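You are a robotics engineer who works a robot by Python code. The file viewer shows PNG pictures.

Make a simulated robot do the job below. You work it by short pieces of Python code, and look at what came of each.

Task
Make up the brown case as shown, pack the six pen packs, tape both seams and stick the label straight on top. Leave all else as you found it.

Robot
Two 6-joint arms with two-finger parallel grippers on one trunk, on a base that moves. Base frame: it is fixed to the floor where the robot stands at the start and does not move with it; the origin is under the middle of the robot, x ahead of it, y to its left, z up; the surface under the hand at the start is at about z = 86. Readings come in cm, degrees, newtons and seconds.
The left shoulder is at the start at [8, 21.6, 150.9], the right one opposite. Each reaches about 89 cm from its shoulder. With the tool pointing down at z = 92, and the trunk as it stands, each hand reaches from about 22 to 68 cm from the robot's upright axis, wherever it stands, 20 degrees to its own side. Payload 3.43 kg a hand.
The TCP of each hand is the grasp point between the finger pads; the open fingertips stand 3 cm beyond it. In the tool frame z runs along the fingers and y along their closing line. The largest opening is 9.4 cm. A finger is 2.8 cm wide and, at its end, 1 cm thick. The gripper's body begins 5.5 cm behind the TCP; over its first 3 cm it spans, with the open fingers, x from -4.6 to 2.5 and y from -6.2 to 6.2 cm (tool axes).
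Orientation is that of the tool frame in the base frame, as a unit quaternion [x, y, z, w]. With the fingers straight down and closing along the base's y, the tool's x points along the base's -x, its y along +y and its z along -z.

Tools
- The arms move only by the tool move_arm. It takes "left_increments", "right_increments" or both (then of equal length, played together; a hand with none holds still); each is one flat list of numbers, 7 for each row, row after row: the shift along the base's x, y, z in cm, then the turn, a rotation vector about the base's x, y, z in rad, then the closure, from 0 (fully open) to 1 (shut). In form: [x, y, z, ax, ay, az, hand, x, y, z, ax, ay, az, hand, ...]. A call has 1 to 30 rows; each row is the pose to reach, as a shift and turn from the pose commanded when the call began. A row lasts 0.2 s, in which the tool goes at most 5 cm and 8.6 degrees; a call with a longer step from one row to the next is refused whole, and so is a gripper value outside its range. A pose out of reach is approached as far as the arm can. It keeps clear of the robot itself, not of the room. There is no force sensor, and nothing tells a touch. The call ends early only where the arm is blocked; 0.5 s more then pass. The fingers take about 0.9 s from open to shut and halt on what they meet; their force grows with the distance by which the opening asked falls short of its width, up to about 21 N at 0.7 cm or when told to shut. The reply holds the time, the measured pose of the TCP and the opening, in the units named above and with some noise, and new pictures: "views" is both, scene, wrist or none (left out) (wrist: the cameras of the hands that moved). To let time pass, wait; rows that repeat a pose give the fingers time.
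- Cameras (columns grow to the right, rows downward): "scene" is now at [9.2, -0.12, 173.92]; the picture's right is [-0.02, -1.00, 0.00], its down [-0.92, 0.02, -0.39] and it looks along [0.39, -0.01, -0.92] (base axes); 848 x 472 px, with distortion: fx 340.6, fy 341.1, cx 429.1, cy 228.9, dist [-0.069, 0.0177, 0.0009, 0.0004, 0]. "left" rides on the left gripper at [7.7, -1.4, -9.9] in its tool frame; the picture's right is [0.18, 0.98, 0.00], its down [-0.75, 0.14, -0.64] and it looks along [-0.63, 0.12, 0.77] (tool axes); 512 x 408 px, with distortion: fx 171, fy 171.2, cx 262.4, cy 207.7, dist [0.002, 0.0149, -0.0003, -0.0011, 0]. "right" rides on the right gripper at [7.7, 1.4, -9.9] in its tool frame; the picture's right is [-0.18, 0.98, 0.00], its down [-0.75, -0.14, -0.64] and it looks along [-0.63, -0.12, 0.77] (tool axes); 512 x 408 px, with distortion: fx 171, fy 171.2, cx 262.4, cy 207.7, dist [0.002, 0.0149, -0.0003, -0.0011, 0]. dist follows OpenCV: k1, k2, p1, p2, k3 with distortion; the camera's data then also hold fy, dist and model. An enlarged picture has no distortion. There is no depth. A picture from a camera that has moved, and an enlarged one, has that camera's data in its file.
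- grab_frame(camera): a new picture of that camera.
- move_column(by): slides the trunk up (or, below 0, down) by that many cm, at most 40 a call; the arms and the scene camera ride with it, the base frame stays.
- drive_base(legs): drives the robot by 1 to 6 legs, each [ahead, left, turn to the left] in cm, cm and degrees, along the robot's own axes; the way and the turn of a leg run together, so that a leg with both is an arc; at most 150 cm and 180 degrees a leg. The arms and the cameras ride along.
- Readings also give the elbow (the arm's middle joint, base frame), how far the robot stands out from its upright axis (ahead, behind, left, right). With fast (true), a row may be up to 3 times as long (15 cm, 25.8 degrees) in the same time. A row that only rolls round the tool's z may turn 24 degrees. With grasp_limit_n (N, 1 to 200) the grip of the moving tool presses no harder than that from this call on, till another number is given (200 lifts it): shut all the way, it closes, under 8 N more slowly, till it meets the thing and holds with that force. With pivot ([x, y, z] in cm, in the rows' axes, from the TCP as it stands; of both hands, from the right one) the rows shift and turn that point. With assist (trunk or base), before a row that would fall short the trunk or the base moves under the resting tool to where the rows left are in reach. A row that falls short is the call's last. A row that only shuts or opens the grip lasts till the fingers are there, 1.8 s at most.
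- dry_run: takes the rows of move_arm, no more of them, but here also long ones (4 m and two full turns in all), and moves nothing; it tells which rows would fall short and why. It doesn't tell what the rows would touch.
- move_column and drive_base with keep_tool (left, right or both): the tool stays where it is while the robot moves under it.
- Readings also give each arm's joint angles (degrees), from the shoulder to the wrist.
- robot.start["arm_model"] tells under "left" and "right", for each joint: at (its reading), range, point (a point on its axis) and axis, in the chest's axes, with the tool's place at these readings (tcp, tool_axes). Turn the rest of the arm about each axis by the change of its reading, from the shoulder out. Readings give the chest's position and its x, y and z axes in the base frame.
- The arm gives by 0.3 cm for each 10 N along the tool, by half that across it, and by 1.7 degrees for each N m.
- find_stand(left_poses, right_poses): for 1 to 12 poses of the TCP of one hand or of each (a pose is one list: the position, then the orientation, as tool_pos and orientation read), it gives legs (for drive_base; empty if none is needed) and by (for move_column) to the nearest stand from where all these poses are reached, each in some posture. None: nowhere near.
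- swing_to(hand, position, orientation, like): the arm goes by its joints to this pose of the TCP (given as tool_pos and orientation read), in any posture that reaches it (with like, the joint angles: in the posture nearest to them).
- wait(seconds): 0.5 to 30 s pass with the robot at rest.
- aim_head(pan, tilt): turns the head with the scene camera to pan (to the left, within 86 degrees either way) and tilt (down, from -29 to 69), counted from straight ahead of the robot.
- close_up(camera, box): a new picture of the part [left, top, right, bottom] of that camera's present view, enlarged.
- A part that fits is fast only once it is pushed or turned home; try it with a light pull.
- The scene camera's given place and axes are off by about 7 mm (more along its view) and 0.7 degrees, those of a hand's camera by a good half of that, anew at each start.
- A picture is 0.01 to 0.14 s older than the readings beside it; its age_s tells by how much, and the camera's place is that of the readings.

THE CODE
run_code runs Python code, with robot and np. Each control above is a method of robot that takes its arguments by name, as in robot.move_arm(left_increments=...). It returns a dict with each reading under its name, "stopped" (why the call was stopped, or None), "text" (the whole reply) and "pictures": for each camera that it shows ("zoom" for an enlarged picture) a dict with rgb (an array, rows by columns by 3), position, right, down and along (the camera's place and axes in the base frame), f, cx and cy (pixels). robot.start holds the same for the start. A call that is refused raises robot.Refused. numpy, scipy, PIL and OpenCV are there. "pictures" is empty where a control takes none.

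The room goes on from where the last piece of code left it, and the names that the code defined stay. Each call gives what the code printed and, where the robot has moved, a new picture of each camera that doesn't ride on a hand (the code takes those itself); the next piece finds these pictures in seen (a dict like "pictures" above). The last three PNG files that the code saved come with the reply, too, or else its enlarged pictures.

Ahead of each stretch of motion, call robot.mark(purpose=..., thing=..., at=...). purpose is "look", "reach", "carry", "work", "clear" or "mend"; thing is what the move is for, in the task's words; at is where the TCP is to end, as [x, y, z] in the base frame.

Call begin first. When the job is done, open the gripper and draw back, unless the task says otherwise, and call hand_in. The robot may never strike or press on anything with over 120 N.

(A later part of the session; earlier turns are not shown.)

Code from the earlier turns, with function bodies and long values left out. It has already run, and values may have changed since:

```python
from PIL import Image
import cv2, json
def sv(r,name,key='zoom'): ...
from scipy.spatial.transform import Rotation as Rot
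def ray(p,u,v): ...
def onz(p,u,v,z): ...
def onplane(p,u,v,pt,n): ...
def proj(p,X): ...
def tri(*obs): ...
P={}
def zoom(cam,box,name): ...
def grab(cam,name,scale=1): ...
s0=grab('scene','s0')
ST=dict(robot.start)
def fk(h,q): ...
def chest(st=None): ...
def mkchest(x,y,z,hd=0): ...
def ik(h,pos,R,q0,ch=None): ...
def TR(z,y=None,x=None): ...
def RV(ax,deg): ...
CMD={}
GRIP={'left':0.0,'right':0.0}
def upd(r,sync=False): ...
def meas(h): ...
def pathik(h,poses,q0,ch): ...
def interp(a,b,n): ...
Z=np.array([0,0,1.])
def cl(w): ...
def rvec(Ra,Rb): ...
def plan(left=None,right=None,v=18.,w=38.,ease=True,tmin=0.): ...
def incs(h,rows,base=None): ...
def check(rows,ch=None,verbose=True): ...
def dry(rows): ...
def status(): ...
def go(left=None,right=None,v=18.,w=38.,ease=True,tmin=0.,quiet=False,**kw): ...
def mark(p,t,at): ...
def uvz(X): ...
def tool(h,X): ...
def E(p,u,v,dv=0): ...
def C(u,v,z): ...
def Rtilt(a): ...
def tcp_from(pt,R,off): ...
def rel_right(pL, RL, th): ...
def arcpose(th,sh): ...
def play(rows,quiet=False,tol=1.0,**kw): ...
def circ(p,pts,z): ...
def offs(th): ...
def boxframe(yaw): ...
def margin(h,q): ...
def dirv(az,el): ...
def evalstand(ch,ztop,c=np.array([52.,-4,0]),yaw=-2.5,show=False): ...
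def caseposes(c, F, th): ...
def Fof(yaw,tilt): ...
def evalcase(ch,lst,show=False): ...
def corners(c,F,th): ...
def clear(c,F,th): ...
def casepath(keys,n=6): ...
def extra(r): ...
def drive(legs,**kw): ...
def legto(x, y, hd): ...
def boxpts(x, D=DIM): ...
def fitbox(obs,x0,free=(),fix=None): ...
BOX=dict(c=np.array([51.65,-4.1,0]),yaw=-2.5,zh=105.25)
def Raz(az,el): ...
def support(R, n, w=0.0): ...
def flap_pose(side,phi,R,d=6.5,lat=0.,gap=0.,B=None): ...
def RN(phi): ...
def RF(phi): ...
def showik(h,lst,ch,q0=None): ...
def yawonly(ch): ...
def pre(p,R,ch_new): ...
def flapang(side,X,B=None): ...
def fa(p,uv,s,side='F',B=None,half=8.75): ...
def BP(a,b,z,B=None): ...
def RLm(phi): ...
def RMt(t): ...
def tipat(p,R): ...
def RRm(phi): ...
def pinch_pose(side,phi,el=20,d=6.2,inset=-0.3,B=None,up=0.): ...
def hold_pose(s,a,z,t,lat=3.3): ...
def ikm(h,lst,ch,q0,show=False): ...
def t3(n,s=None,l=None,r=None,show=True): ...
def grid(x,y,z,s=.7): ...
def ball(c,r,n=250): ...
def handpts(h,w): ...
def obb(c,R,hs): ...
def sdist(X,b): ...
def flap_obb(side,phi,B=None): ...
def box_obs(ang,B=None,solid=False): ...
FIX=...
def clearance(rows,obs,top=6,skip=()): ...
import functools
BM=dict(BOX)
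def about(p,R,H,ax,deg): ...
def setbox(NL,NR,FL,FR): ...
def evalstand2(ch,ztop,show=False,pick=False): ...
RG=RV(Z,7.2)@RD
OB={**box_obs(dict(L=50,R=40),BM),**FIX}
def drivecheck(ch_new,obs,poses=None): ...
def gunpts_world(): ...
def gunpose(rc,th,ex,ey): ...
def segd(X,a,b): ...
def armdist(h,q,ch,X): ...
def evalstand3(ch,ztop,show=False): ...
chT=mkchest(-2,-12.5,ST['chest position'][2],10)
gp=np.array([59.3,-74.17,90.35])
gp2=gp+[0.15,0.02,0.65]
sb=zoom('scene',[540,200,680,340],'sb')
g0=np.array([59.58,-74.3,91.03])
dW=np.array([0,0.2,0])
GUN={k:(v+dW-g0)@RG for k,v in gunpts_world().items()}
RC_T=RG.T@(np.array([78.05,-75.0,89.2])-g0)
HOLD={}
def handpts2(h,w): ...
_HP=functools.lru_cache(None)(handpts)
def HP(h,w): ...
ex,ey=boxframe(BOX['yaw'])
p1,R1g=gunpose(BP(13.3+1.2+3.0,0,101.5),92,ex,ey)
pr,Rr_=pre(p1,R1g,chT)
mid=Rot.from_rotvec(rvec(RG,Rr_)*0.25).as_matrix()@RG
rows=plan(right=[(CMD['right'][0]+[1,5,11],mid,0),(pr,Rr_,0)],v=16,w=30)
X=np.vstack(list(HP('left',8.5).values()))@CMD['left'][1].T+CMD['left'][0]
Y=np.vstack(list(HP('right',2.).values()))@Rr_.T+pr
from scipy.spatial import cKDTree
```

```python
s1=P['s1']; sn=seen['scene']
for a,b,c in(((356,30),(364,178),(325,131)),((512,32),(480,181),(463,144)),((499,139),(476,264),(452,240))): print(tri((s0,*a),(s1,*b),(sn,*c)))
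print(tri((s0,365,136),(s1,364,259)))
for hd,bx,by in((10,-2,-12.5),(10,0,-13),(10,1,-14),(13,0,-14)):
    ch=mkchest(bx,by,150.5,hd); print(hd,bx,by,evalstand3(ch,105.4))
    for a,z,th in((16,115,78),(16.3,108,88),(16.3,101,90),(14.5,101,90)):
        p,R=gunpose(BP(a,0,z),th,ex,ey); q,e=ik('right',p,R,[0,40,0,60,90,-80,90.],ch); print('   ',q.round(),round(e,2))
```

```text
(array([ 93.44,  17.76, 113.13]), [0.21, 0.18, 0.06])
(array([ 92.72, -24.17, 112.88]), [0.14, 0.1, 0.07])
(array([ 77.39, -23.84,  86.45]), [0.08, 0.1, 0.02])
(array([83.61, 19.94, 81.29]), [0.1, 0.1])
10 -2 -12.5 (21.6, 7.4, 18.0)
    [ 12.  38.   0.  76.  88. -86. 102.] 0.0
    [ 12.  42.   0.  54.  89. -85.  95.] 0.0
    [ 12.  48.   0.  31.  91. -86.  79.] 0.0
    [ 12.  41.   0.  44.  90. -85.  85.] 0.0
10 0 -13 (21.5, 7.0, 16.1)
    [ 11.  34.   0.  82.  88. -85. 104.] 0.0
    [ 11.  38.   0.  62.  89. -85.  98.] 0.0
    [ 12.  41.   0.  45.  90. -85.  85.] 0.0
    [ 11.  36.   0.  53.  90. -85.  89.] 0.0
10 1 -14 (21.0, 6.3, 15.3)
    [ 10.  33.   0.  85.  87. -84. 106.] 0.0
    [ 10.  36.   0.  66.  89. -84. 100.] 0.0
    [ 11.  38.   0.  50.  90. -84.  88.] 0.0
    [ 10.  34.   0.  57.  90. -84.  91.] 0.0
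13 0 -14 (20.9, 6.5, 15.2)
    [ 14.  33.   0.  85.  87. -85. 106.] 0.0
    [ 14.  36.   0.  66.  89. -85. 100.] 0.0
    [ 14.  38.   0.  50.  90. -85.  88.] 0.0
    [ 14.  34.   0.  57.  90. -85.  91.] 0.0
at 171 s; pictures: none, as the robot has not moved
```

```python
FIX['poster']=obb([85.7,-3.1,99.6],RV(Z,-1.8)@RV([0,1,0],29),[.3,21.3,15.7]); OB={**box_obs(dict(L=50,R=40),BM),**FIX}
chT=mkchest(-0.5,-13,ST['chest position'][2],10)
p1,R1g=gunpose(BP(17,0,113),80,ex,ey)
pr,Rr_=pre(p1,R1g,chT)
mid=Rot.from_rotvec(rvec(RG,Rr_)*0.25).as_matrix()@RG
rows=plan(right=[(CMD['right'][0]+[-1,9,13],mid,0),(pr,Rr_,0)],v=16,w=30); check(rows); r=dry(rows)
o=clearance(rows,OB,3); o2=drivecheck(chT,OB,{'right':rows['right'][-1],'left':(*CMD['left'],GRIP['left'])})
if 'every row' in r['text'] and min(v[0] for v in list(o.values())+list(o2.values()))>2:
    mark('carry','tape gun',p1); play(rows)
    drive([legto(-0.5,-13,10)])
    rr=grab('right','r',2); ll=grab('left','l',2); sa=zoom('scene',[340,60,620,360],'sa')
```

```text
right rows 23 err 4.62 maxstep 36.8 
  min [  11.   34.    0.   16.    0. -115.  -36.] max [ 40.  62.   0.  74.  88. -85. 101.] end [ 11.  37.   0.  74.  88. -85. 101.]
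right hand would fall short: row 6, 7, 8, 9, 10, 11, 12, 13, 14, 15, 16, 17, 18, 19, 20, 21, 22, 23, 24 (row 6: joint 5 at its end (1 is at the shoulder); short by 2.1 cm and 4.0 degrees; another posture of the arm reaches the last pose; with assist the robot looks for a place from which the rows are in reach)
  clear ('right', 'roller', 'table') (3.6, 0)
  clear ('right', 'roll', 'table') (3.7, 0)
  clear ('right', 'handle', 'table') (4.8, 0)
  clear ('right', 'roller', 'fR') (3.1, 11)
  clear ('right', 'roller', 'fL') (3.4, 11)
  clear ('left', 'finger', 'fR') (3.9, 4)
  clear ('left', 'finger', 'fL') (5.1, 9)
at 171 s; pictures: scene
```

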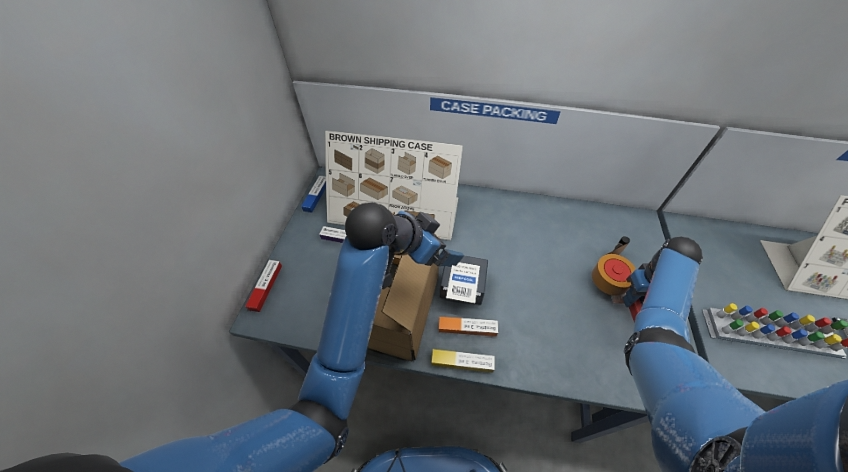

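```python
def jpath(h,keys,n=8,q0=None,ch=None,seed=None):
    ch=ch or chest(); q=np.array(q0 if q0 is not None else ST[h+'_joint angles'],float); out=[]
    pa,Ra=CMD[h]; q,e=ik(h,pa,Ra,q,ch)
    for k,(p,R,w) in enumerate(keys):
        q1,e=ik(h,p,R,q if seed is None or k<len(keys)-1 else seed,ch)
        if e>0.05: print('ik err',e,q1.round())
        for f in np.linspace(0,1,n+1)[1:]:
            pp_,RR,_=fk(h,q+(q1-q)*f); out.append((ch[0]+ch[1]@pp_,ch[1]@RR,w) if f<1 else (np.array(p,float),R,w))
        q=q1
    return out
W=[(CMD['right'][0]+[0,0,4],RG,0)]
sv_=CMD['right']; CMD['right']=W[0][:2]; W+=jpath('right',[(pr,Rr_,0)],10,seed=[11,37,0,74,88,-85,101]); CMD['right']=sv_
rows=plan(right=W,v=16,w=30); check(rows); r=dry(rows)
o=clearance(rows,OB,3)
if 'every row' in r['text'] and min(v[0] for v in list(o.values())+list(o2.values()))>2:
    mark('carry','tape gun',p1); play(rows)
    drive([legto(-0.5,-13,10)])
    rr=grab('right','r',2); ll=grab('left','l',2); sa=zoom('scene',[340,60,620,360],'sa')
```

```text
right rows 28 err 0.0 maxstep 5.9 
  min [ 11.  33.   0.  51.   0. -91. -37.] max [ 40.  37.   0.  74.  88. -84. 101.] end [ 11.  37.   0.  74.  88. -85. 101.]
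every row is in reach
  clear ('right', 'roll', 'table') (3.8, 0)
  clear ('right', 'roller', 'table') (3.8, 0)
  clear ('right', 'handle', 'table') (4.9, 0)
left [ 52.18 -21.14 119.32] err [ 0.    0.04 -0.02] rot [ 0.2 -0.3 -0.3] w 8.46 q [-22.1, 13.9, 0.0, 119.3, 18.5, -96.6, -21.7]
right [ 70.54 -27.77 131.5 ] err [-0.16  0.1   0.02] rot [-0.2 -0.  -0.1] w 2.18 q [11.3, 36.8, 0.0, 74.2, 87.9, -85.1, 100.9]
t 177.2 chest [1.04, -27.02, 150.45] stopped None
left [ 50.78  -7.09 119.37] err [0.07 0.05 0.04] rot [ 0.1 -0.4 -0.4] w 8.46 q [-22.1, 13.9, 0.0, 119.3, 18.5, -96.6, -21.7]
right [ 69.19 -13.81 131.46] err [-0.04 -0.03 -0.03] rot [-0.2 -0.1 -0.1] w 2.18 q [11.3, 36.8, 0.0, 74.2, 87.9, -85.1, 101.0]
t 179.2 chest [-0.43, -12.98, 150.44] stopped None
[-0.33, -12.84, 10.0]
at 179 s; pictures: scene, r.png, l.png, sa.png
```

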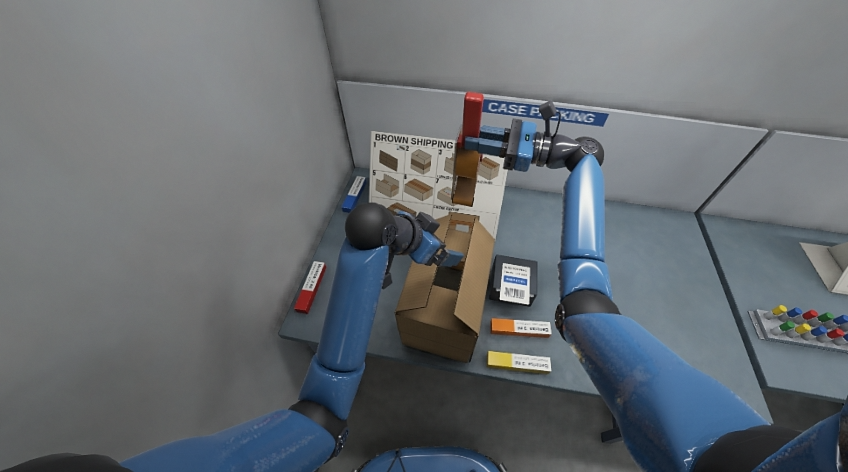

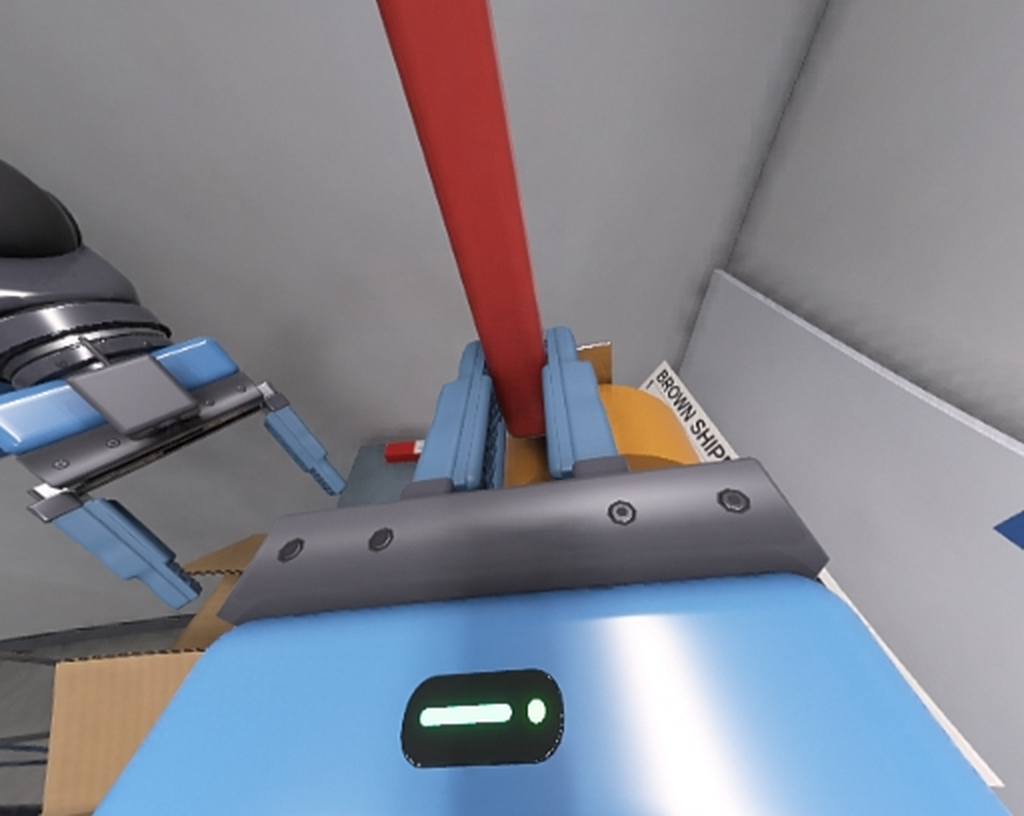

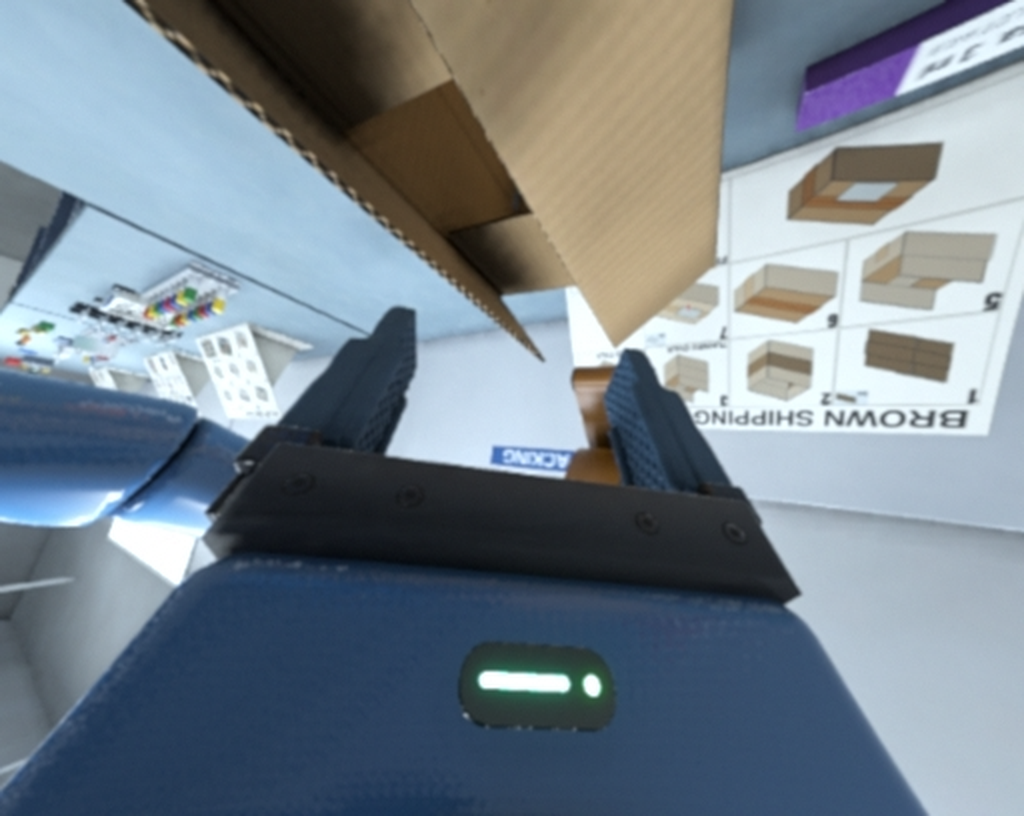

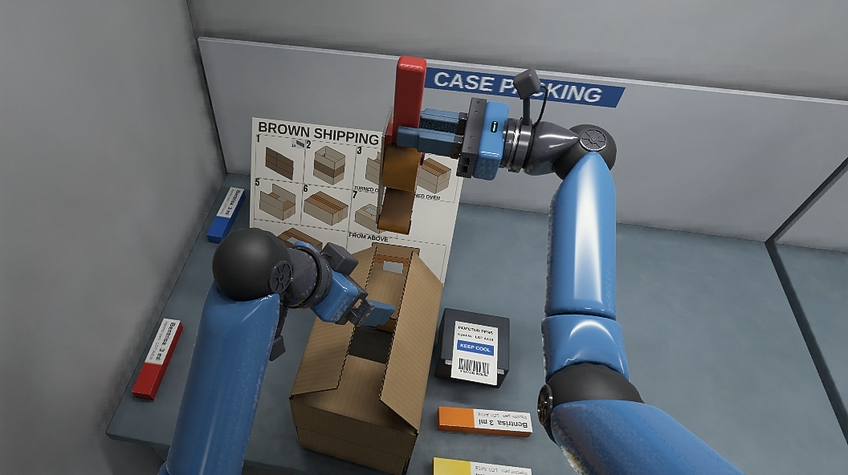

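```python
sz=zoom('scene',[425,150,515,240],'sz'); lz=zoom('left',[255,150,335,230],'lz')
def overlay(p,name,pts=(),lines=(),scale=1):
    im=np.ascontiguousarray(p['rgb']).copy()
    if scale!=1: im=cv2.resize(im,None,fx=scale,fy=scale,interpolation=cv2.INTER_CUBIC)
    for X in pts:
        for u,v in proj(p,X): cv2.circle(im,(int(round((u+.5)*scale)),int(round((v+.5)*scale))),2,(0,255,0),-1)
    for X in lines:
        q=((proj(p,X)+.5)*scale).round().astype(np.int32); cv2.polylines(im,[q],False,(0,255,255),1)
    Image.fromarray(im).save(name+'.png')
def roller_lines(pose=None):
    p,R=pose or meas('right'); t=np.linspace(0,2*np.pi,25); o=[]
    for dz in(-2.4,2.4): o.append((RC_T+np.c_[1.2*np.cos(t),1.2*np.sin(t),np.full(25,dz)])@R.T+p)
    return o
def box_lines(B=None,z=None):
    B=B or BM; z=z or B['zh']; return [np.array([BP(a*13.15,b*9.15,z,B) for a,b in((1,1),(1,-1),(-1,-1),(-1,1),(1,1))]),np.array([BP(-13.15,0,z,B),BP(13.15,0,z,B)])]
overlay(sz,'sz',lines=roller_lines()+box_lines()); overlay(lz,'lz',lines=roller_lines()+box_lines(),scale=2)
sa2=zoom('scene',[380,190,540,370],'sa2'); overlay(sa2,'sa2',lines=box_lines())
```

```text
at 179 s; pictures: sz.png, lz.png, sa2.png
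```

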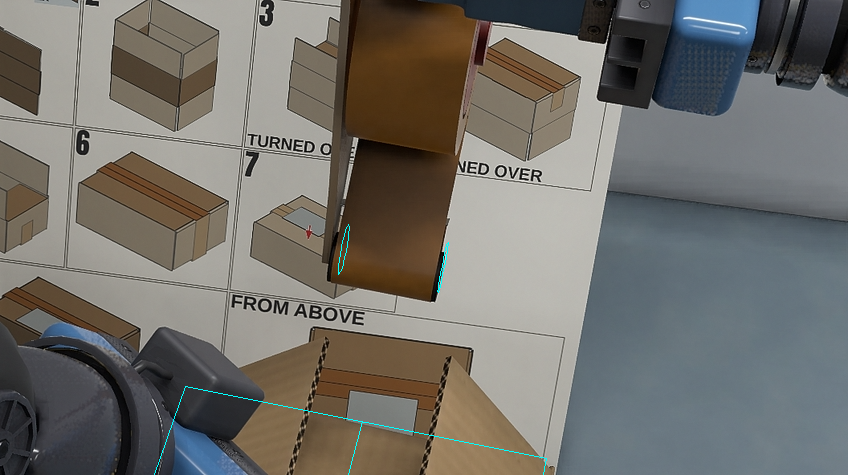

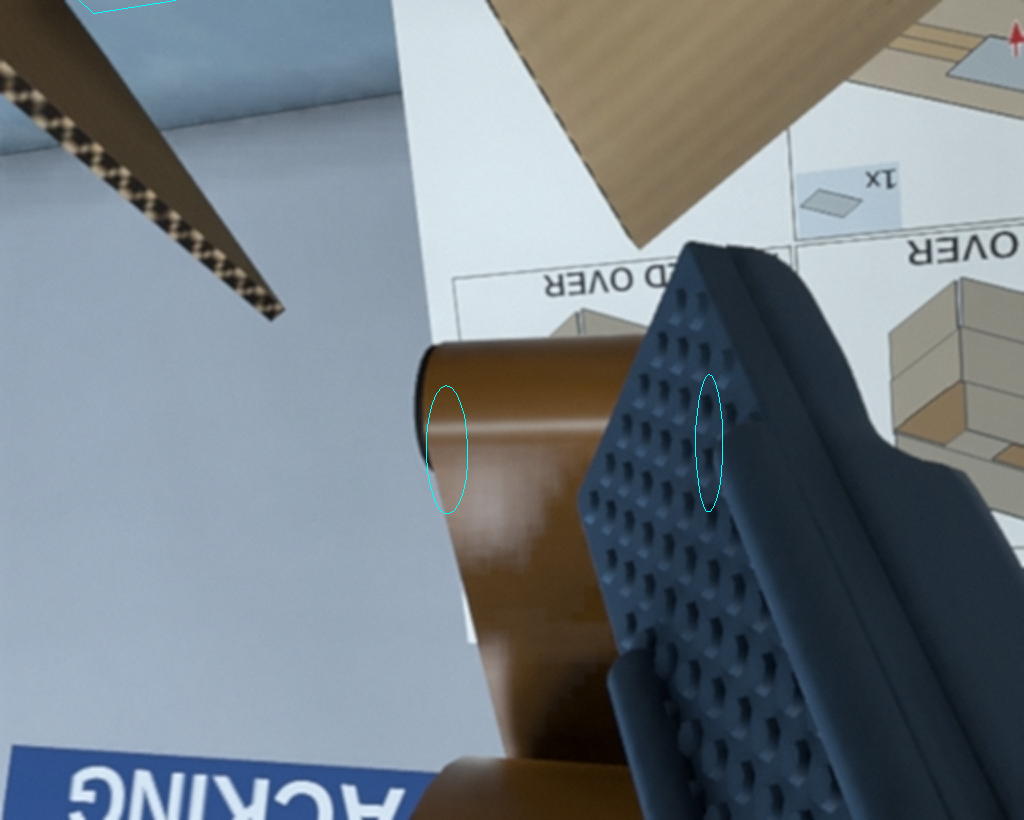

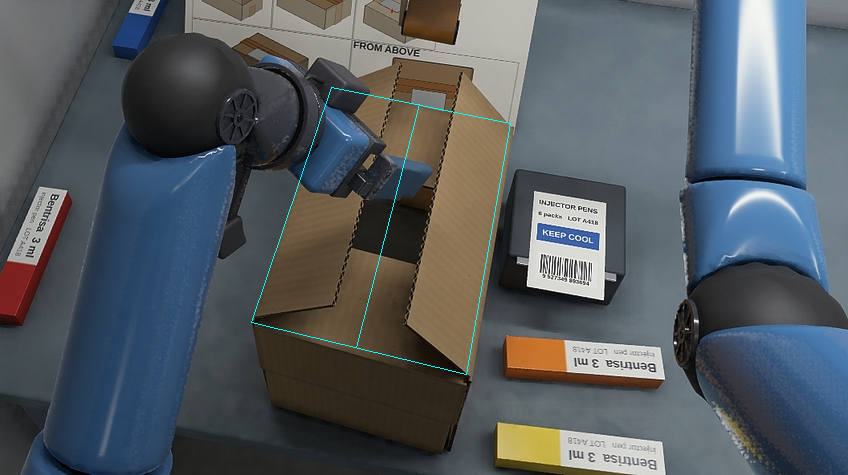

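```python
for h in CMD: CMD[h]=(meas(h)[0],CMD[h][1])
def straddle(a,b,z,w,az=-35,el=50):
    R=Raz(BOX['yaw']+az,el); return BP(a,b,z)-R@np.array([1.3,0,2.85]),R,w
ZH=105.1
L=[straddle(0.5,-0.55,112.6,9.4)]
for f in (50,58,66,74,81,86.5):
    d=7.85 if f<60 else 7.65; b=9.15-d*np.sin(np.radians(f))+0.17*np.cos(np.radians(f)); z=ZH+d*np.cos(np.radians(f))+0.17*np.sin(np.radians(f))
    L.append(straddle(0.5,0,z,2*b/0.82))
print([round(x[2],1) for x in L])
rows=plan(left=L,v=4.5); check(rows); r=dry(rows); clearance(rows,box_obs(dict(L=88,R=88),BM),3)
mark('work','long flaps of the case',L[-1][0]); play(rows)
ll=grab('left','l',2); sa=zoom('scene',[380,190,540,370],'sa'); overlay(sa,'sa',lines=box_lines())
```

```text
[9.4, np.float64(7.9), np.float64(6.3), np.float64(5.4), np.float64(4.5), np.float64(4.0), np.float64(3.7)]
left rows 16 err 0.0 maxstep 1.5 
  min [-26.  10.   0. 104.  16. -96. -25.] max [-22.  14.   0. 119.  18. -77. -21.] end [-25.  10.   0. 104.  17. -77. -25.]
every row is in reach
  clear ('left', 'finger', 'fL') (0.0, 15)
  clear ('left', 'finger', 'fR') (0.0, 15)
  clear ('left', 'cam', 'fL') (3.8, 15)
left [ 52.45  -9.93 109.25] err [-0.15 -0.4   0.49] rot [-0.1 -0.9 -0.3] w 3.77 q [-25.0, 9.4, 0.0, 104.4, 17.0, -76.7, -25.2]
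right [ 69.12 -14.1  131.52] err [-0.07 -0.29  0.06] rot [-0.1 -0.1 -0.2] w 2.18 q [11.3, 36.8, 0.0, 74.2, 87.9, -85.1, 101.0]
t 183.0 chest [-0.41, -13.26, 150.51] stopped None
at 183 s; pictures: scene, l.png, sa.png
```

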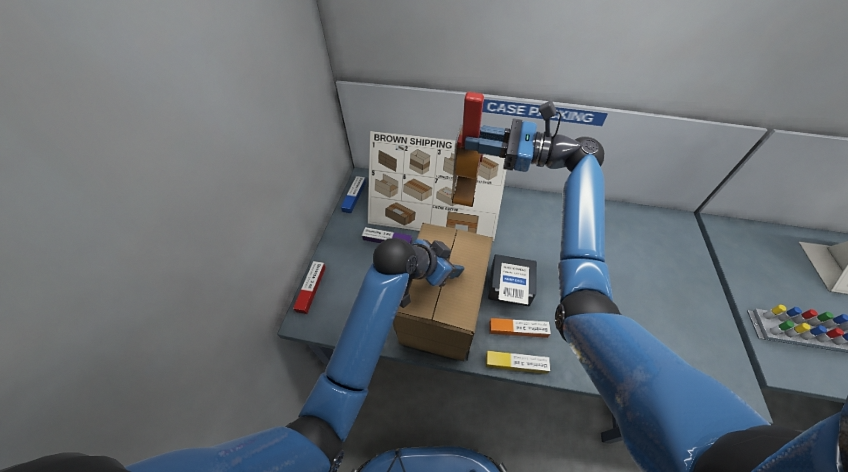

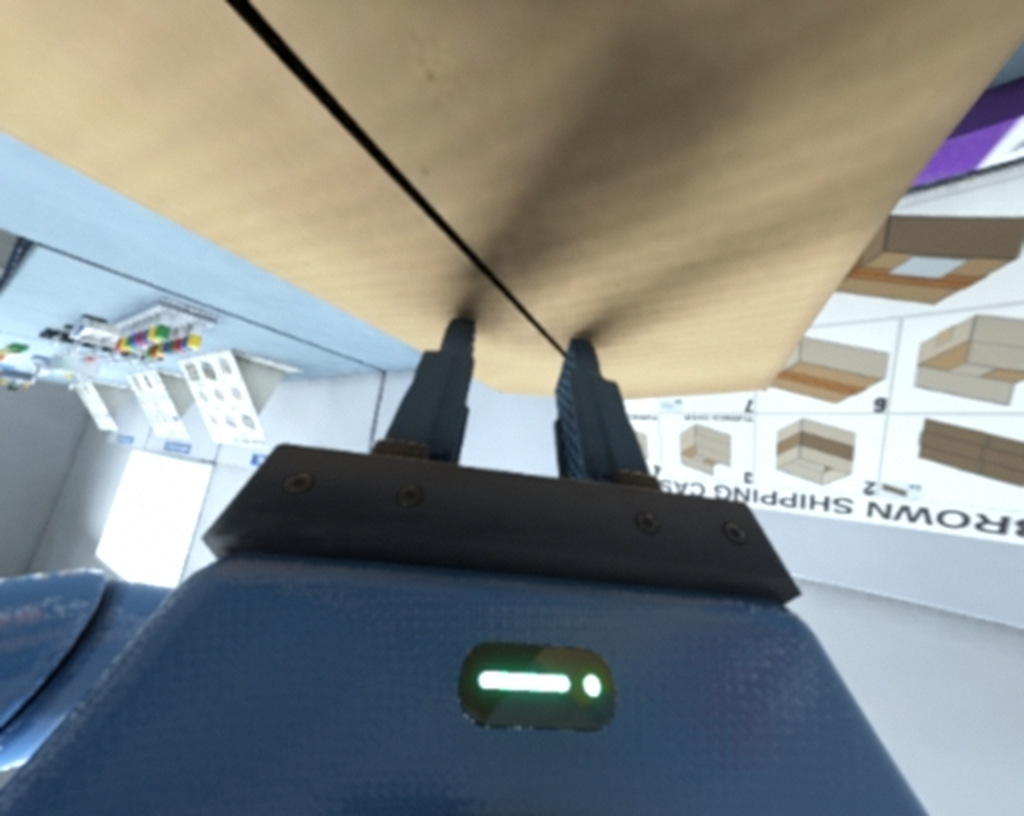

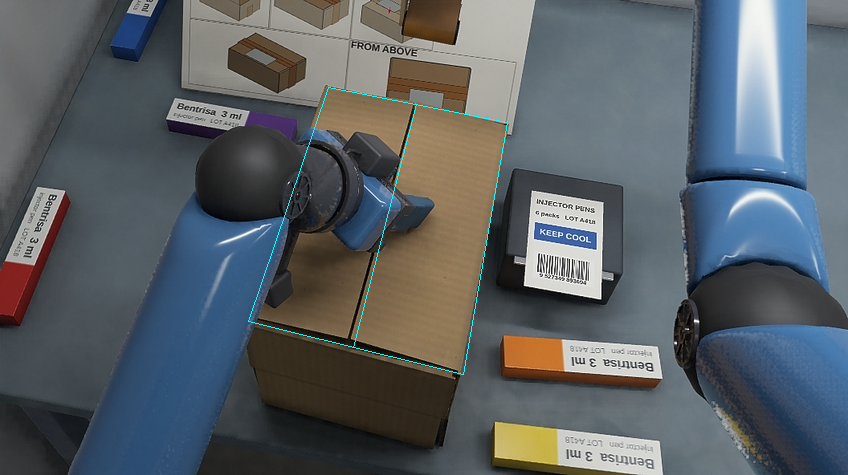

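```python
sz=zoom('scene',[385,295,490,365],'sz'); lz=zoom('left',[225,160,405,215],'lz')
for uv in[(770,388),(700,393),(626,398),(556,398),(497,391)]:
    X=onplane(ll,uv[0]/2,uv[1]/2,BP(13,0,0),ex); print(((X-BOX['c'])@ey).round(2),X[2].round(2))
```

```text
9.49 105.04
5.79 105.3
1.11 105.6
-4.26 105.58
-9.83 104.92
at 183 s; pictures: sz.png, lz.png
```

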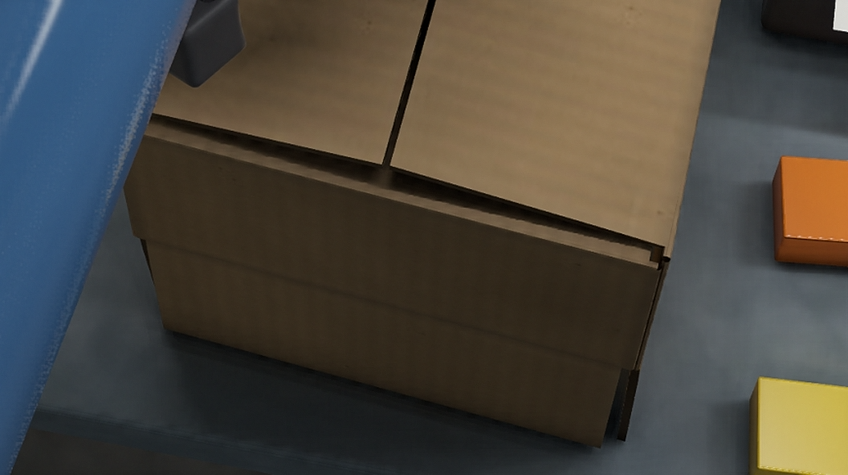

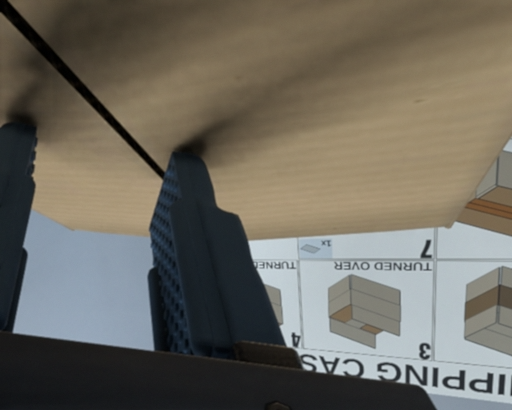

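```python
CMD['right']=(meas('right')[0],CMD['right'][1])
pg,Rg=gunpose(BP(16.3,0,107.5),88,ex,ey)
mark('reach','tape the bottom seam',pg)
go(left=[(CMD['left'][0]-Z*0.6,None,3.7)],right=[(pg,Rg,0)],v=6,w=15,tol=1.3)
ll=grab('left','l',2); sz=zoom('scene',[410,175,520,265],'sz'); lz=zoom('left',[225,160,405,250],'lz')
overlay(sz,'sz',lines=roller_lines()+box_lines()); overlay(lz,'lz',lines=roller_lines()+box_lines(z=105.3),scale=2)
```

```text
left [ 52.64  -9.89 108.58] err [ 0.04 -0.36  0.42] rot [-0.  -0.9 -0.4] w 3.71 q [-24.9, 9.3, 0.0, 103.5, 17.3, -76.0, -25.6]
right [ 71.23 -13.68 125.67] err [ 0.16  0.29 -0.16] rot [-0.  -0.3 -0. ] w 2.18 q [10.9, 39.2, 0.0, 59.2, 89.2, -84.6, 96.2]
t 185.7 chest [-0.46, -13.28, 150.51] stopped None
at 186 s; pictures: scene, l.png, sz.png, lz.png
```

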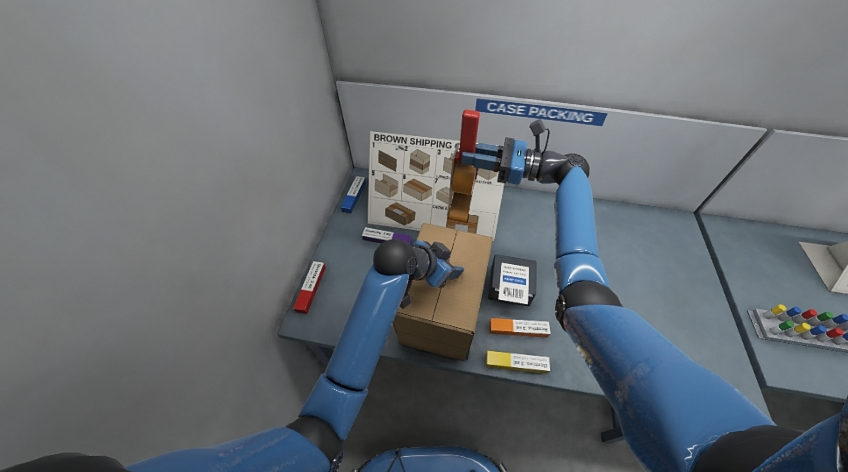

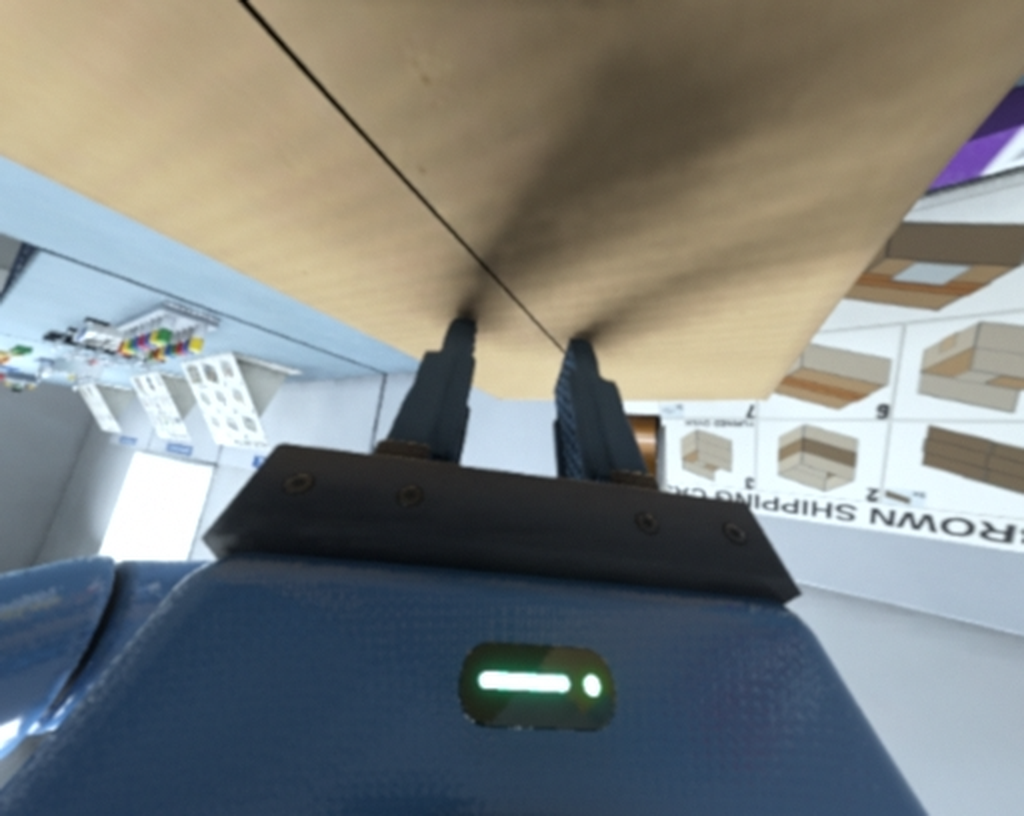

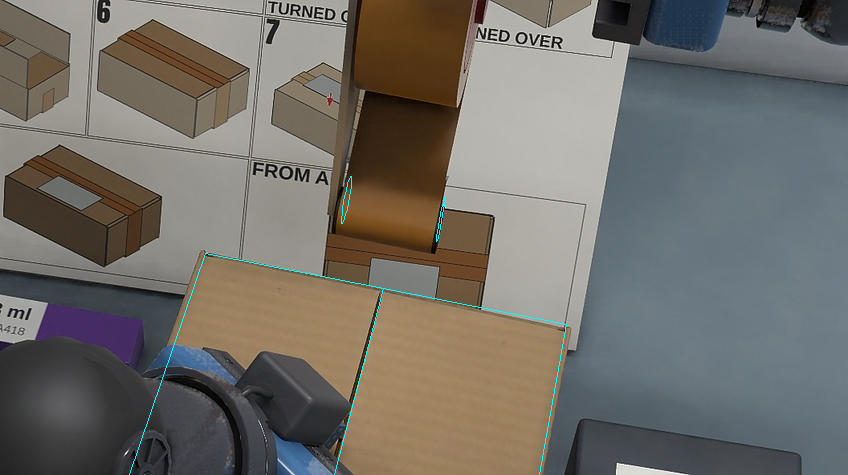

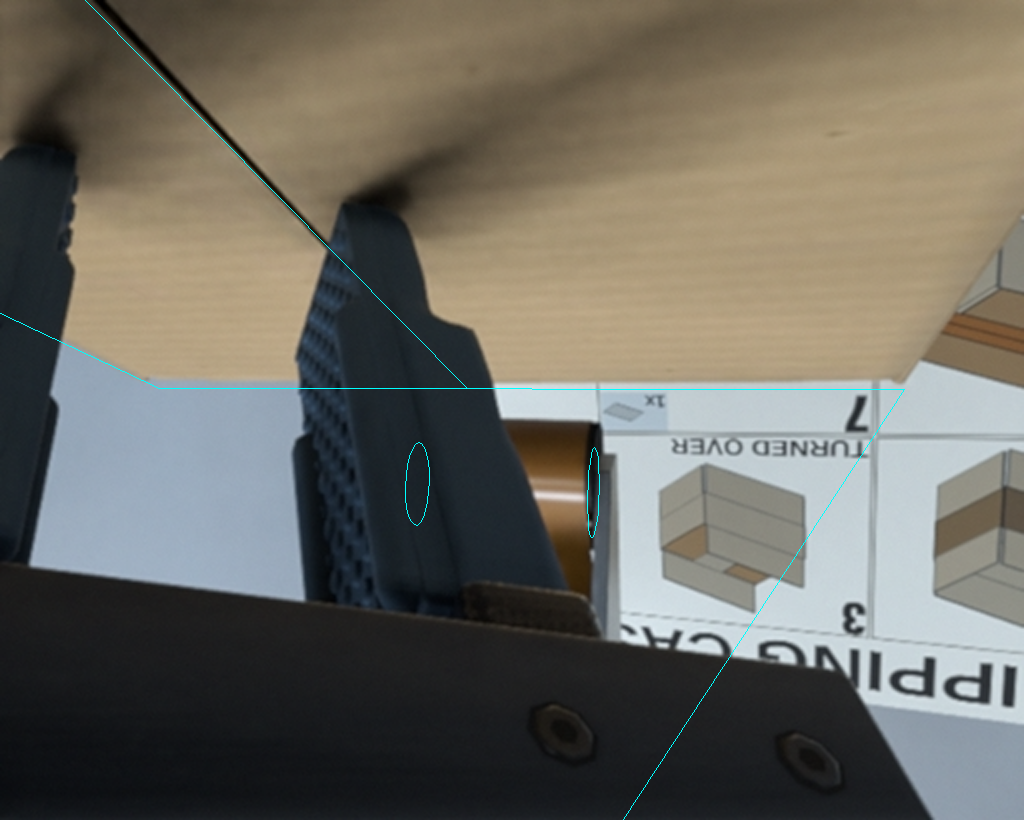

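```python
RC_T=RC_T+np.array([-0.35,0,0.25]); RR=1.27; ZT=105.3
def gw(a,z,th,b=0.): p,R=gunpose(BP(a,b,z),th,ex,ey); return (p,R,0)
def roller_now():
    p,R=meas('right'); X=p+R@RC_T; d=X-BOX['c']; return np.array([d@ex,d@ey,X[2]]).round(2)
CMD['right']=(meas('right')[0],CMD['right'][1])
W=[gw(15.8,104,89),gw(15.6,100.6,89)]
rows=plan(right=W,v=7); r=dry(rows); clearance(rows,{**box_obs({},BM,solid=True),**FIX},3)
mark('work','tape the bottom seam',W[-1][0]); play(rows); print(roller_now())
r0g=grab('right','r0g',1)
CMD['right']=(meas('right')[0],CMD['right'][1])
go(right=[gw(14.2,100.6,89)],v=2); print(roller_now())
rr=grab('right','r',1); sz=zoom('scene',[410,150,530,270],'sz'); ll=grab('left','l',2)
```

```text
every row is in reach
  clear ('right', 'roller', 'box') (1.0, 6)
  clear ('right', 'roll', 'box') (4.4, 6)
  clear ('right', 'body', 'box') (9.4, 6)
left [ 52.64  -9.89 108.57] err [ 0.04 -0.36  0.41] rot [-0.  -0.9 -0.4] w 3.71 q [-24.9, 9.3, 0.0, 103.5, 17.3, -76.0, -25.6]
right [ 70.58 -14.34 119.44] err [-0.08 -0.17  0.2 ] rot [ 0.  -0.2  0.1] w 2.18 q [11.5, 39.0, 0.0, 48.1, 90.3, -85.1, 85.9]
t 187.3 chest [-0.45, -13.28, 150.51] stopped None
[ 15.58  -0.16 100.8 ]
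left [ 52.64  -9.89 108.54] err [ 0.04 -0.36  0.38] rot [ 0.  -0.7 -0.4] w 3.71 q [-24.9, 9.3, 0.0, 103.5, 17.3, -76.0, -25.6]
right [ 69.41 -14.18 119.07] err [ 0.14 -0.16 -0.17] rot [-0.1 -1.4 -0.4] w 2.18 q [11.3, 35.7, 0.0, 53.7, 90.0, -84.6, 87.0]
t 188.9 chest [-0.41, -13.28, 150.51] stopped None
[ 14.83  -0.12 100.37]
at 189 s; pictures: scene, r.png, sz.png, l.png
```

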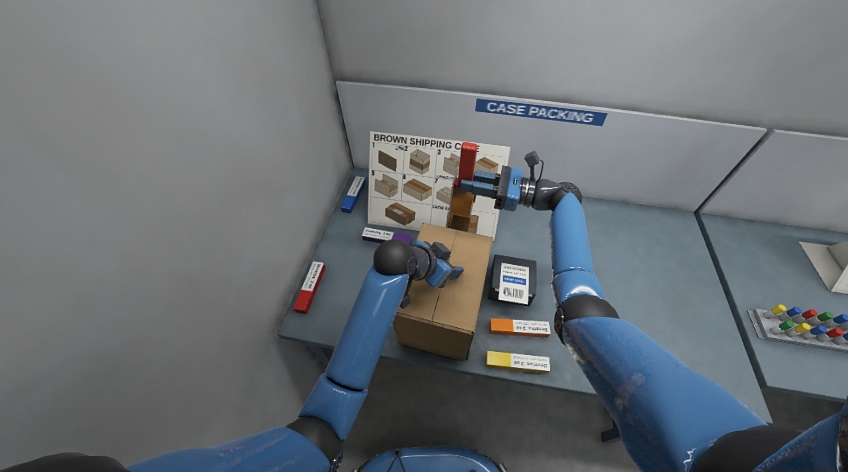

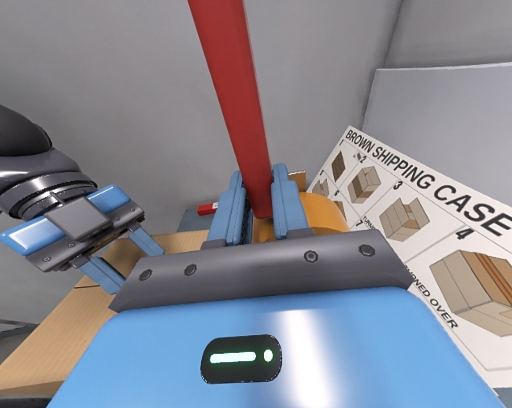

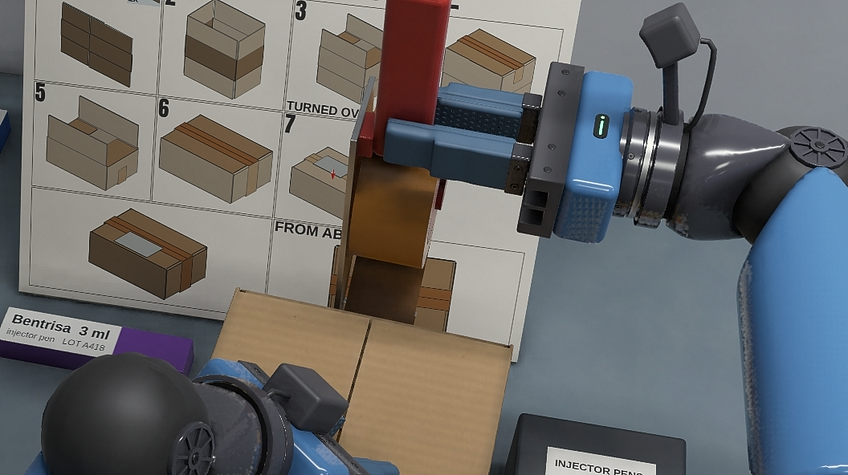

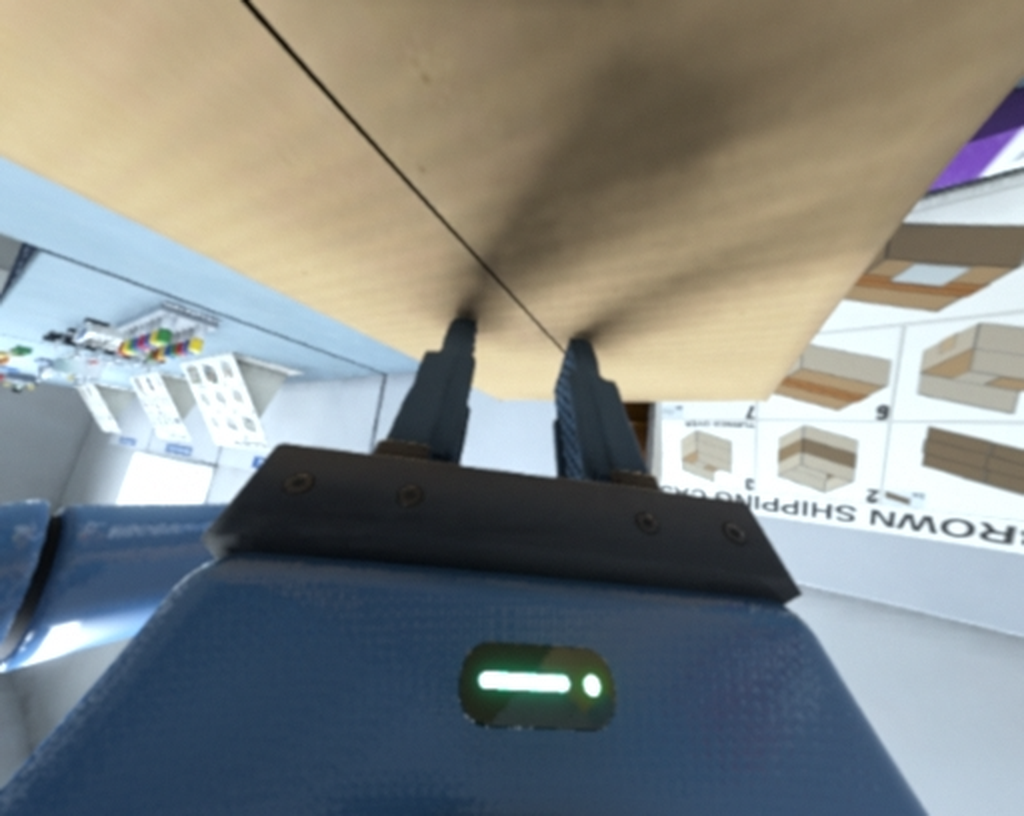

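```python
W=[gw(14.25,104.4,88),gw(14.1,105.3,87),gw(13.6,106.0,86),gw(12.7,106.3,85),gw(8.0,106.3,82)]
rows=plan(right=W,v=3.5); r=dry(rows)
mark('work','tape the bottom seam',W[-1][0]); play(rows); print(roller_now())
rr=grab('right','r',1); sz=zoom('scene',[410,170,530,290],'sz'); ll=grab('left','l',2)
```

```text
every row is in reach
left [ 52.57  -9.89 108.48] err [-0.03 -0.36  0.32] rot [ 0.1 -0.7 -0.1] w 3.67 q [-25.0, 9.3, 0.0, 103.3, 17.2, -75.8, -25.5]
right [ 60.87 -13.2  125.5 ] err [ 0.04 -0.15  0.38] rot [ 0.3 -0.5 -0. ] w 2.17 q [10.3, 21.0, 0.0, 89.2, 88.2, -84.3, 101.7]
t 193.6 chest [-0.58, -13.2, 150.38] stopped None
[  8.21  -0.02 106.69]
at 194 s; pictures: scene, r.png, sz.png, l.png
```

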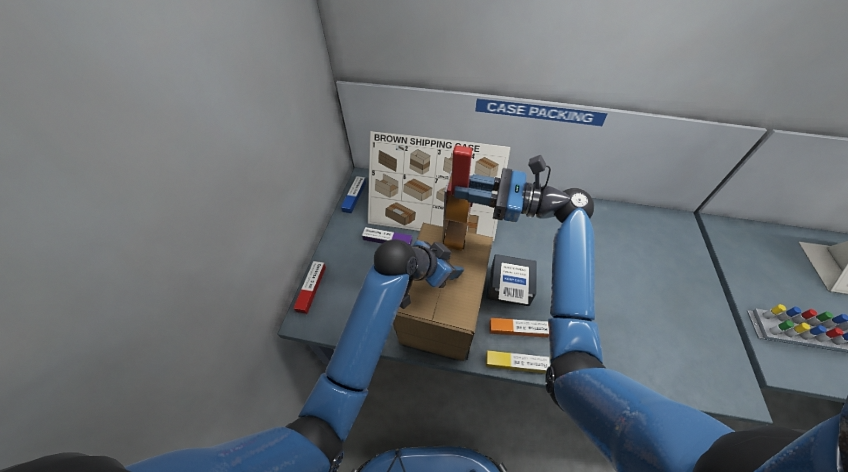

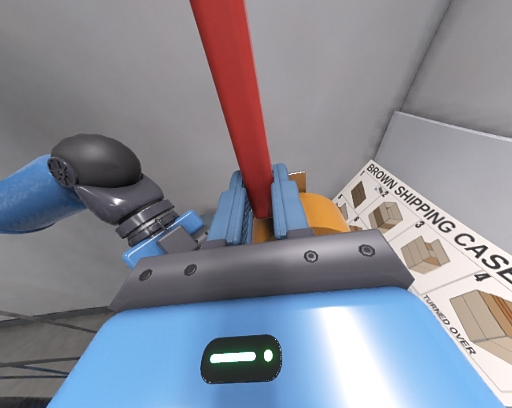

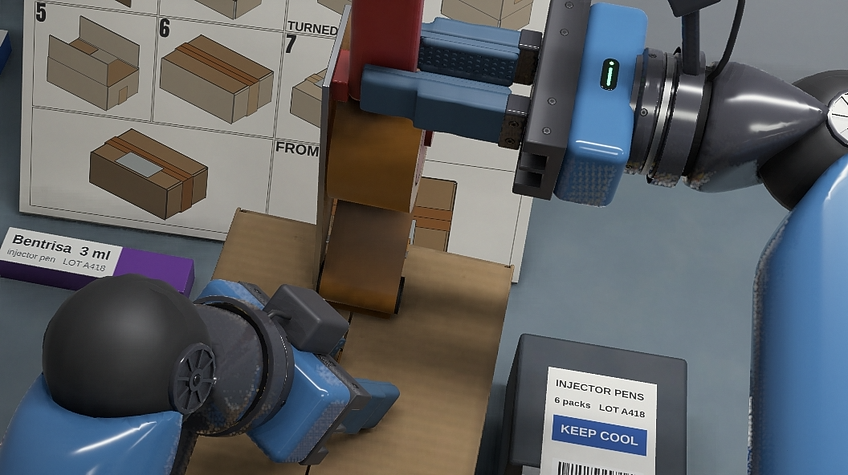

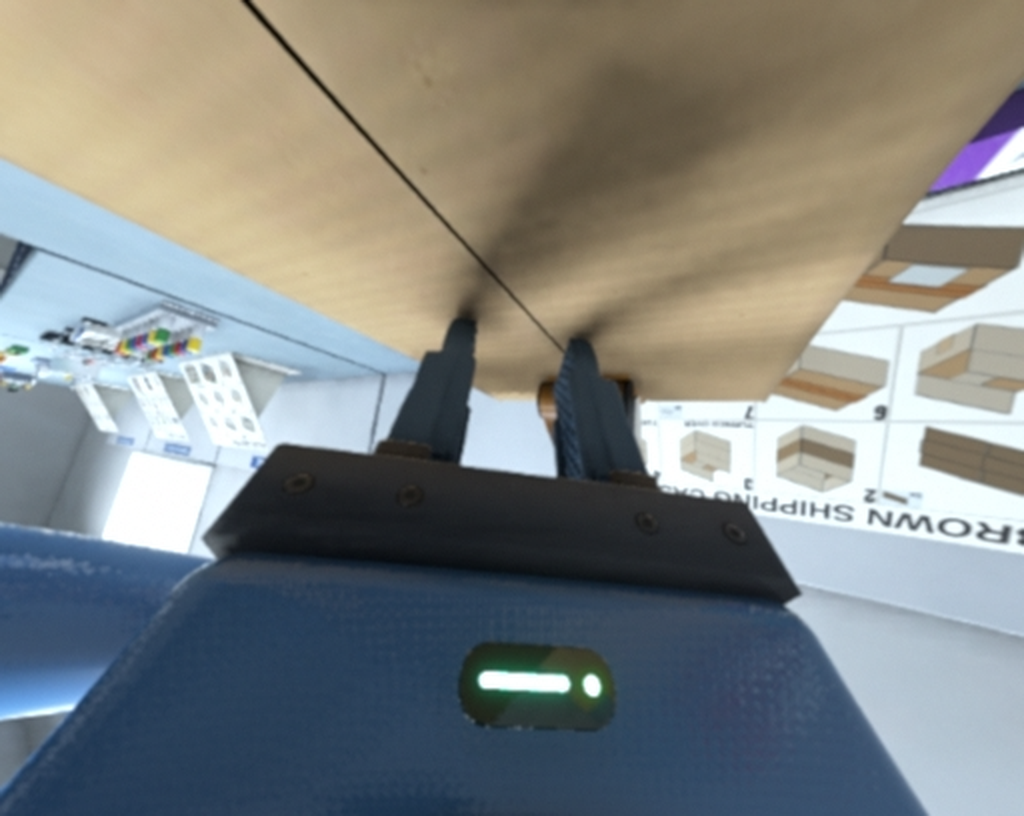

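```python
lz=zoom('left',[255,165,345,235],'lz'); sz=zoom('scene',[432,215,482,255],'sz')
```

```text
at 194 s; pictures: lz.png, sz.png
```

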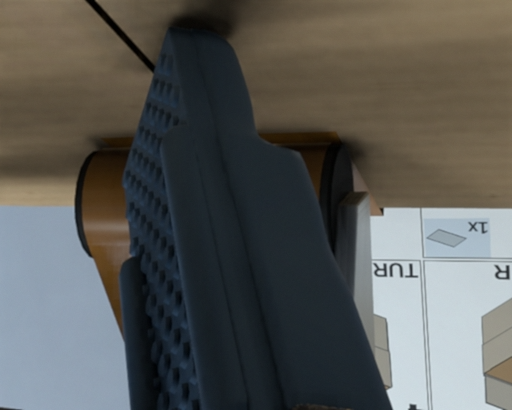

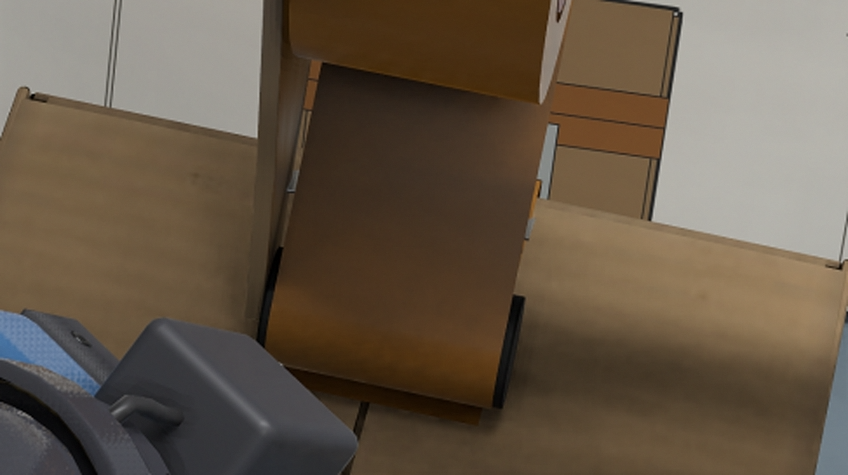

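```python
RLs=Raz(BOX['yaw']-55,50)
def press_pose(a,b,z,R): return BP(a,b,z)-R@support(R,Z)
pl,Rl=CMD['left']
L=[(pl+Z*1.6,None,3.4),(press_pose(0,7.0,106.8,RLs),RLs,0),(press_pose(0,7.0,105.15,RLs),RLs,0,0.6)]
rows=plan(left=L,v=8,w=30); check(rows); r=dry(rows)
def pairdist(rowsL,rowsR):
    m=(99,None)
    for i in range(max(len(rowsL),len(rowsR))):
        a=rowsL[min(i,len(rowsL)-1)]; b=rowsR[min(i,len(rowsR)-1)]
        A=HP('left',round(9.4*(1-a[2])*2)/2); Bq=HP('right',round(9.4*(1-b[2])*2)/2)
        X=np.vstack(list(A.values()))@a[1].T+a[0]; T_=cKDTree(X)
        for k,v in Bq.items():
            d=T_.query(v@b[1].T+b[0])[0].min()
            if d<m[0]: m=(round(float(d),1),i,k)
    print('  between hands',m); return m[0]
pairdist(rows['left'],[(*CMD['right'],1)])
W=[gw(2,106.35,73),gw(-4,106.38,64),gw(-9,106.42,54),gw(-12.6,106.45,46),gw(-13.4,106.15,44),gw(-13.95,105.5,43),gw(-14.15,104.6,42),gw(-14.15,100.4,42)]
rowsG=plan(right=W,v=4.5); check(rowsG); r2=dry(rowsG); pairdist([rows['left'][-1]],rowsG['right']); clearance(rowsG,{**box_obs({},BM,solid=True),**FIX},4)
Q=check(rowsG,verbose=False)['right']; ql=check(rows,verbose=False)['left'][-1]
print('gun to left arm',min(armdist('left',ql,chest(),np.vstack(list(HP('right',2.).values()))@R.T+p) for p,R,c in rowsG['right']))
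mark('reach','brown case',L[-1][0]); play(rows)
ll=grab('left','l',2); sz=zoom('scene',[390,190,530,330],'sz')
```

```text
left rows 11 err 0.0 maxstep 6.4 
  min [-24.  10.   0.  97.  17. -91. -55.] max [-10.  14.   0. 105.  34. -77. -25.] end [-10.  14.   0.  97.  34. -89. -55.]
every row is in reach
  between hands (3.1, 0, 'roller')
right rows 47 err 0.0 maxstep 2.7 
  min [ -5. -36.   0.  89.  85. -84.  42.] max [ 10.  20.   0. 136.  90. -69. 102.] end [ -5. -35.   0. 125.  90. -69.  42.]
every row is in reach
  between hands (1.9, 15, 'roller')
  clear ('right', 'roller', 'box') (-0.3, 38)
  clear ('right', 'roll', 'box') (2.6, 46)
  clear ('right', 'body', 'box') (11.1, 46)
  clear ('right', 'roller', 'table') (13.3, 46)
gun to left arm 7.119061721488274
left [ 52.94  -2.72 108.6 ] err [-0.17 -0.41  0.43] rot [-0.  -0.5 -0.5] w 0.01 q [-10.4, 13.5, 0.0, 97.7, 34.4, -89.0, -55.2]
right [ 60.64 -12.95 125.56] err [-0.19  0.1   0.44] rot [ 0.3 -0.6 -0. ] w 2.17 q [10.3, 21.0, 0.0, 89.1, 88.3, -84.3, 101.7]
t 196.0 chest [-0.67, -13.28, 150.34] stopped None
at 196 s; pictures: scene, l.png, sz.png
```

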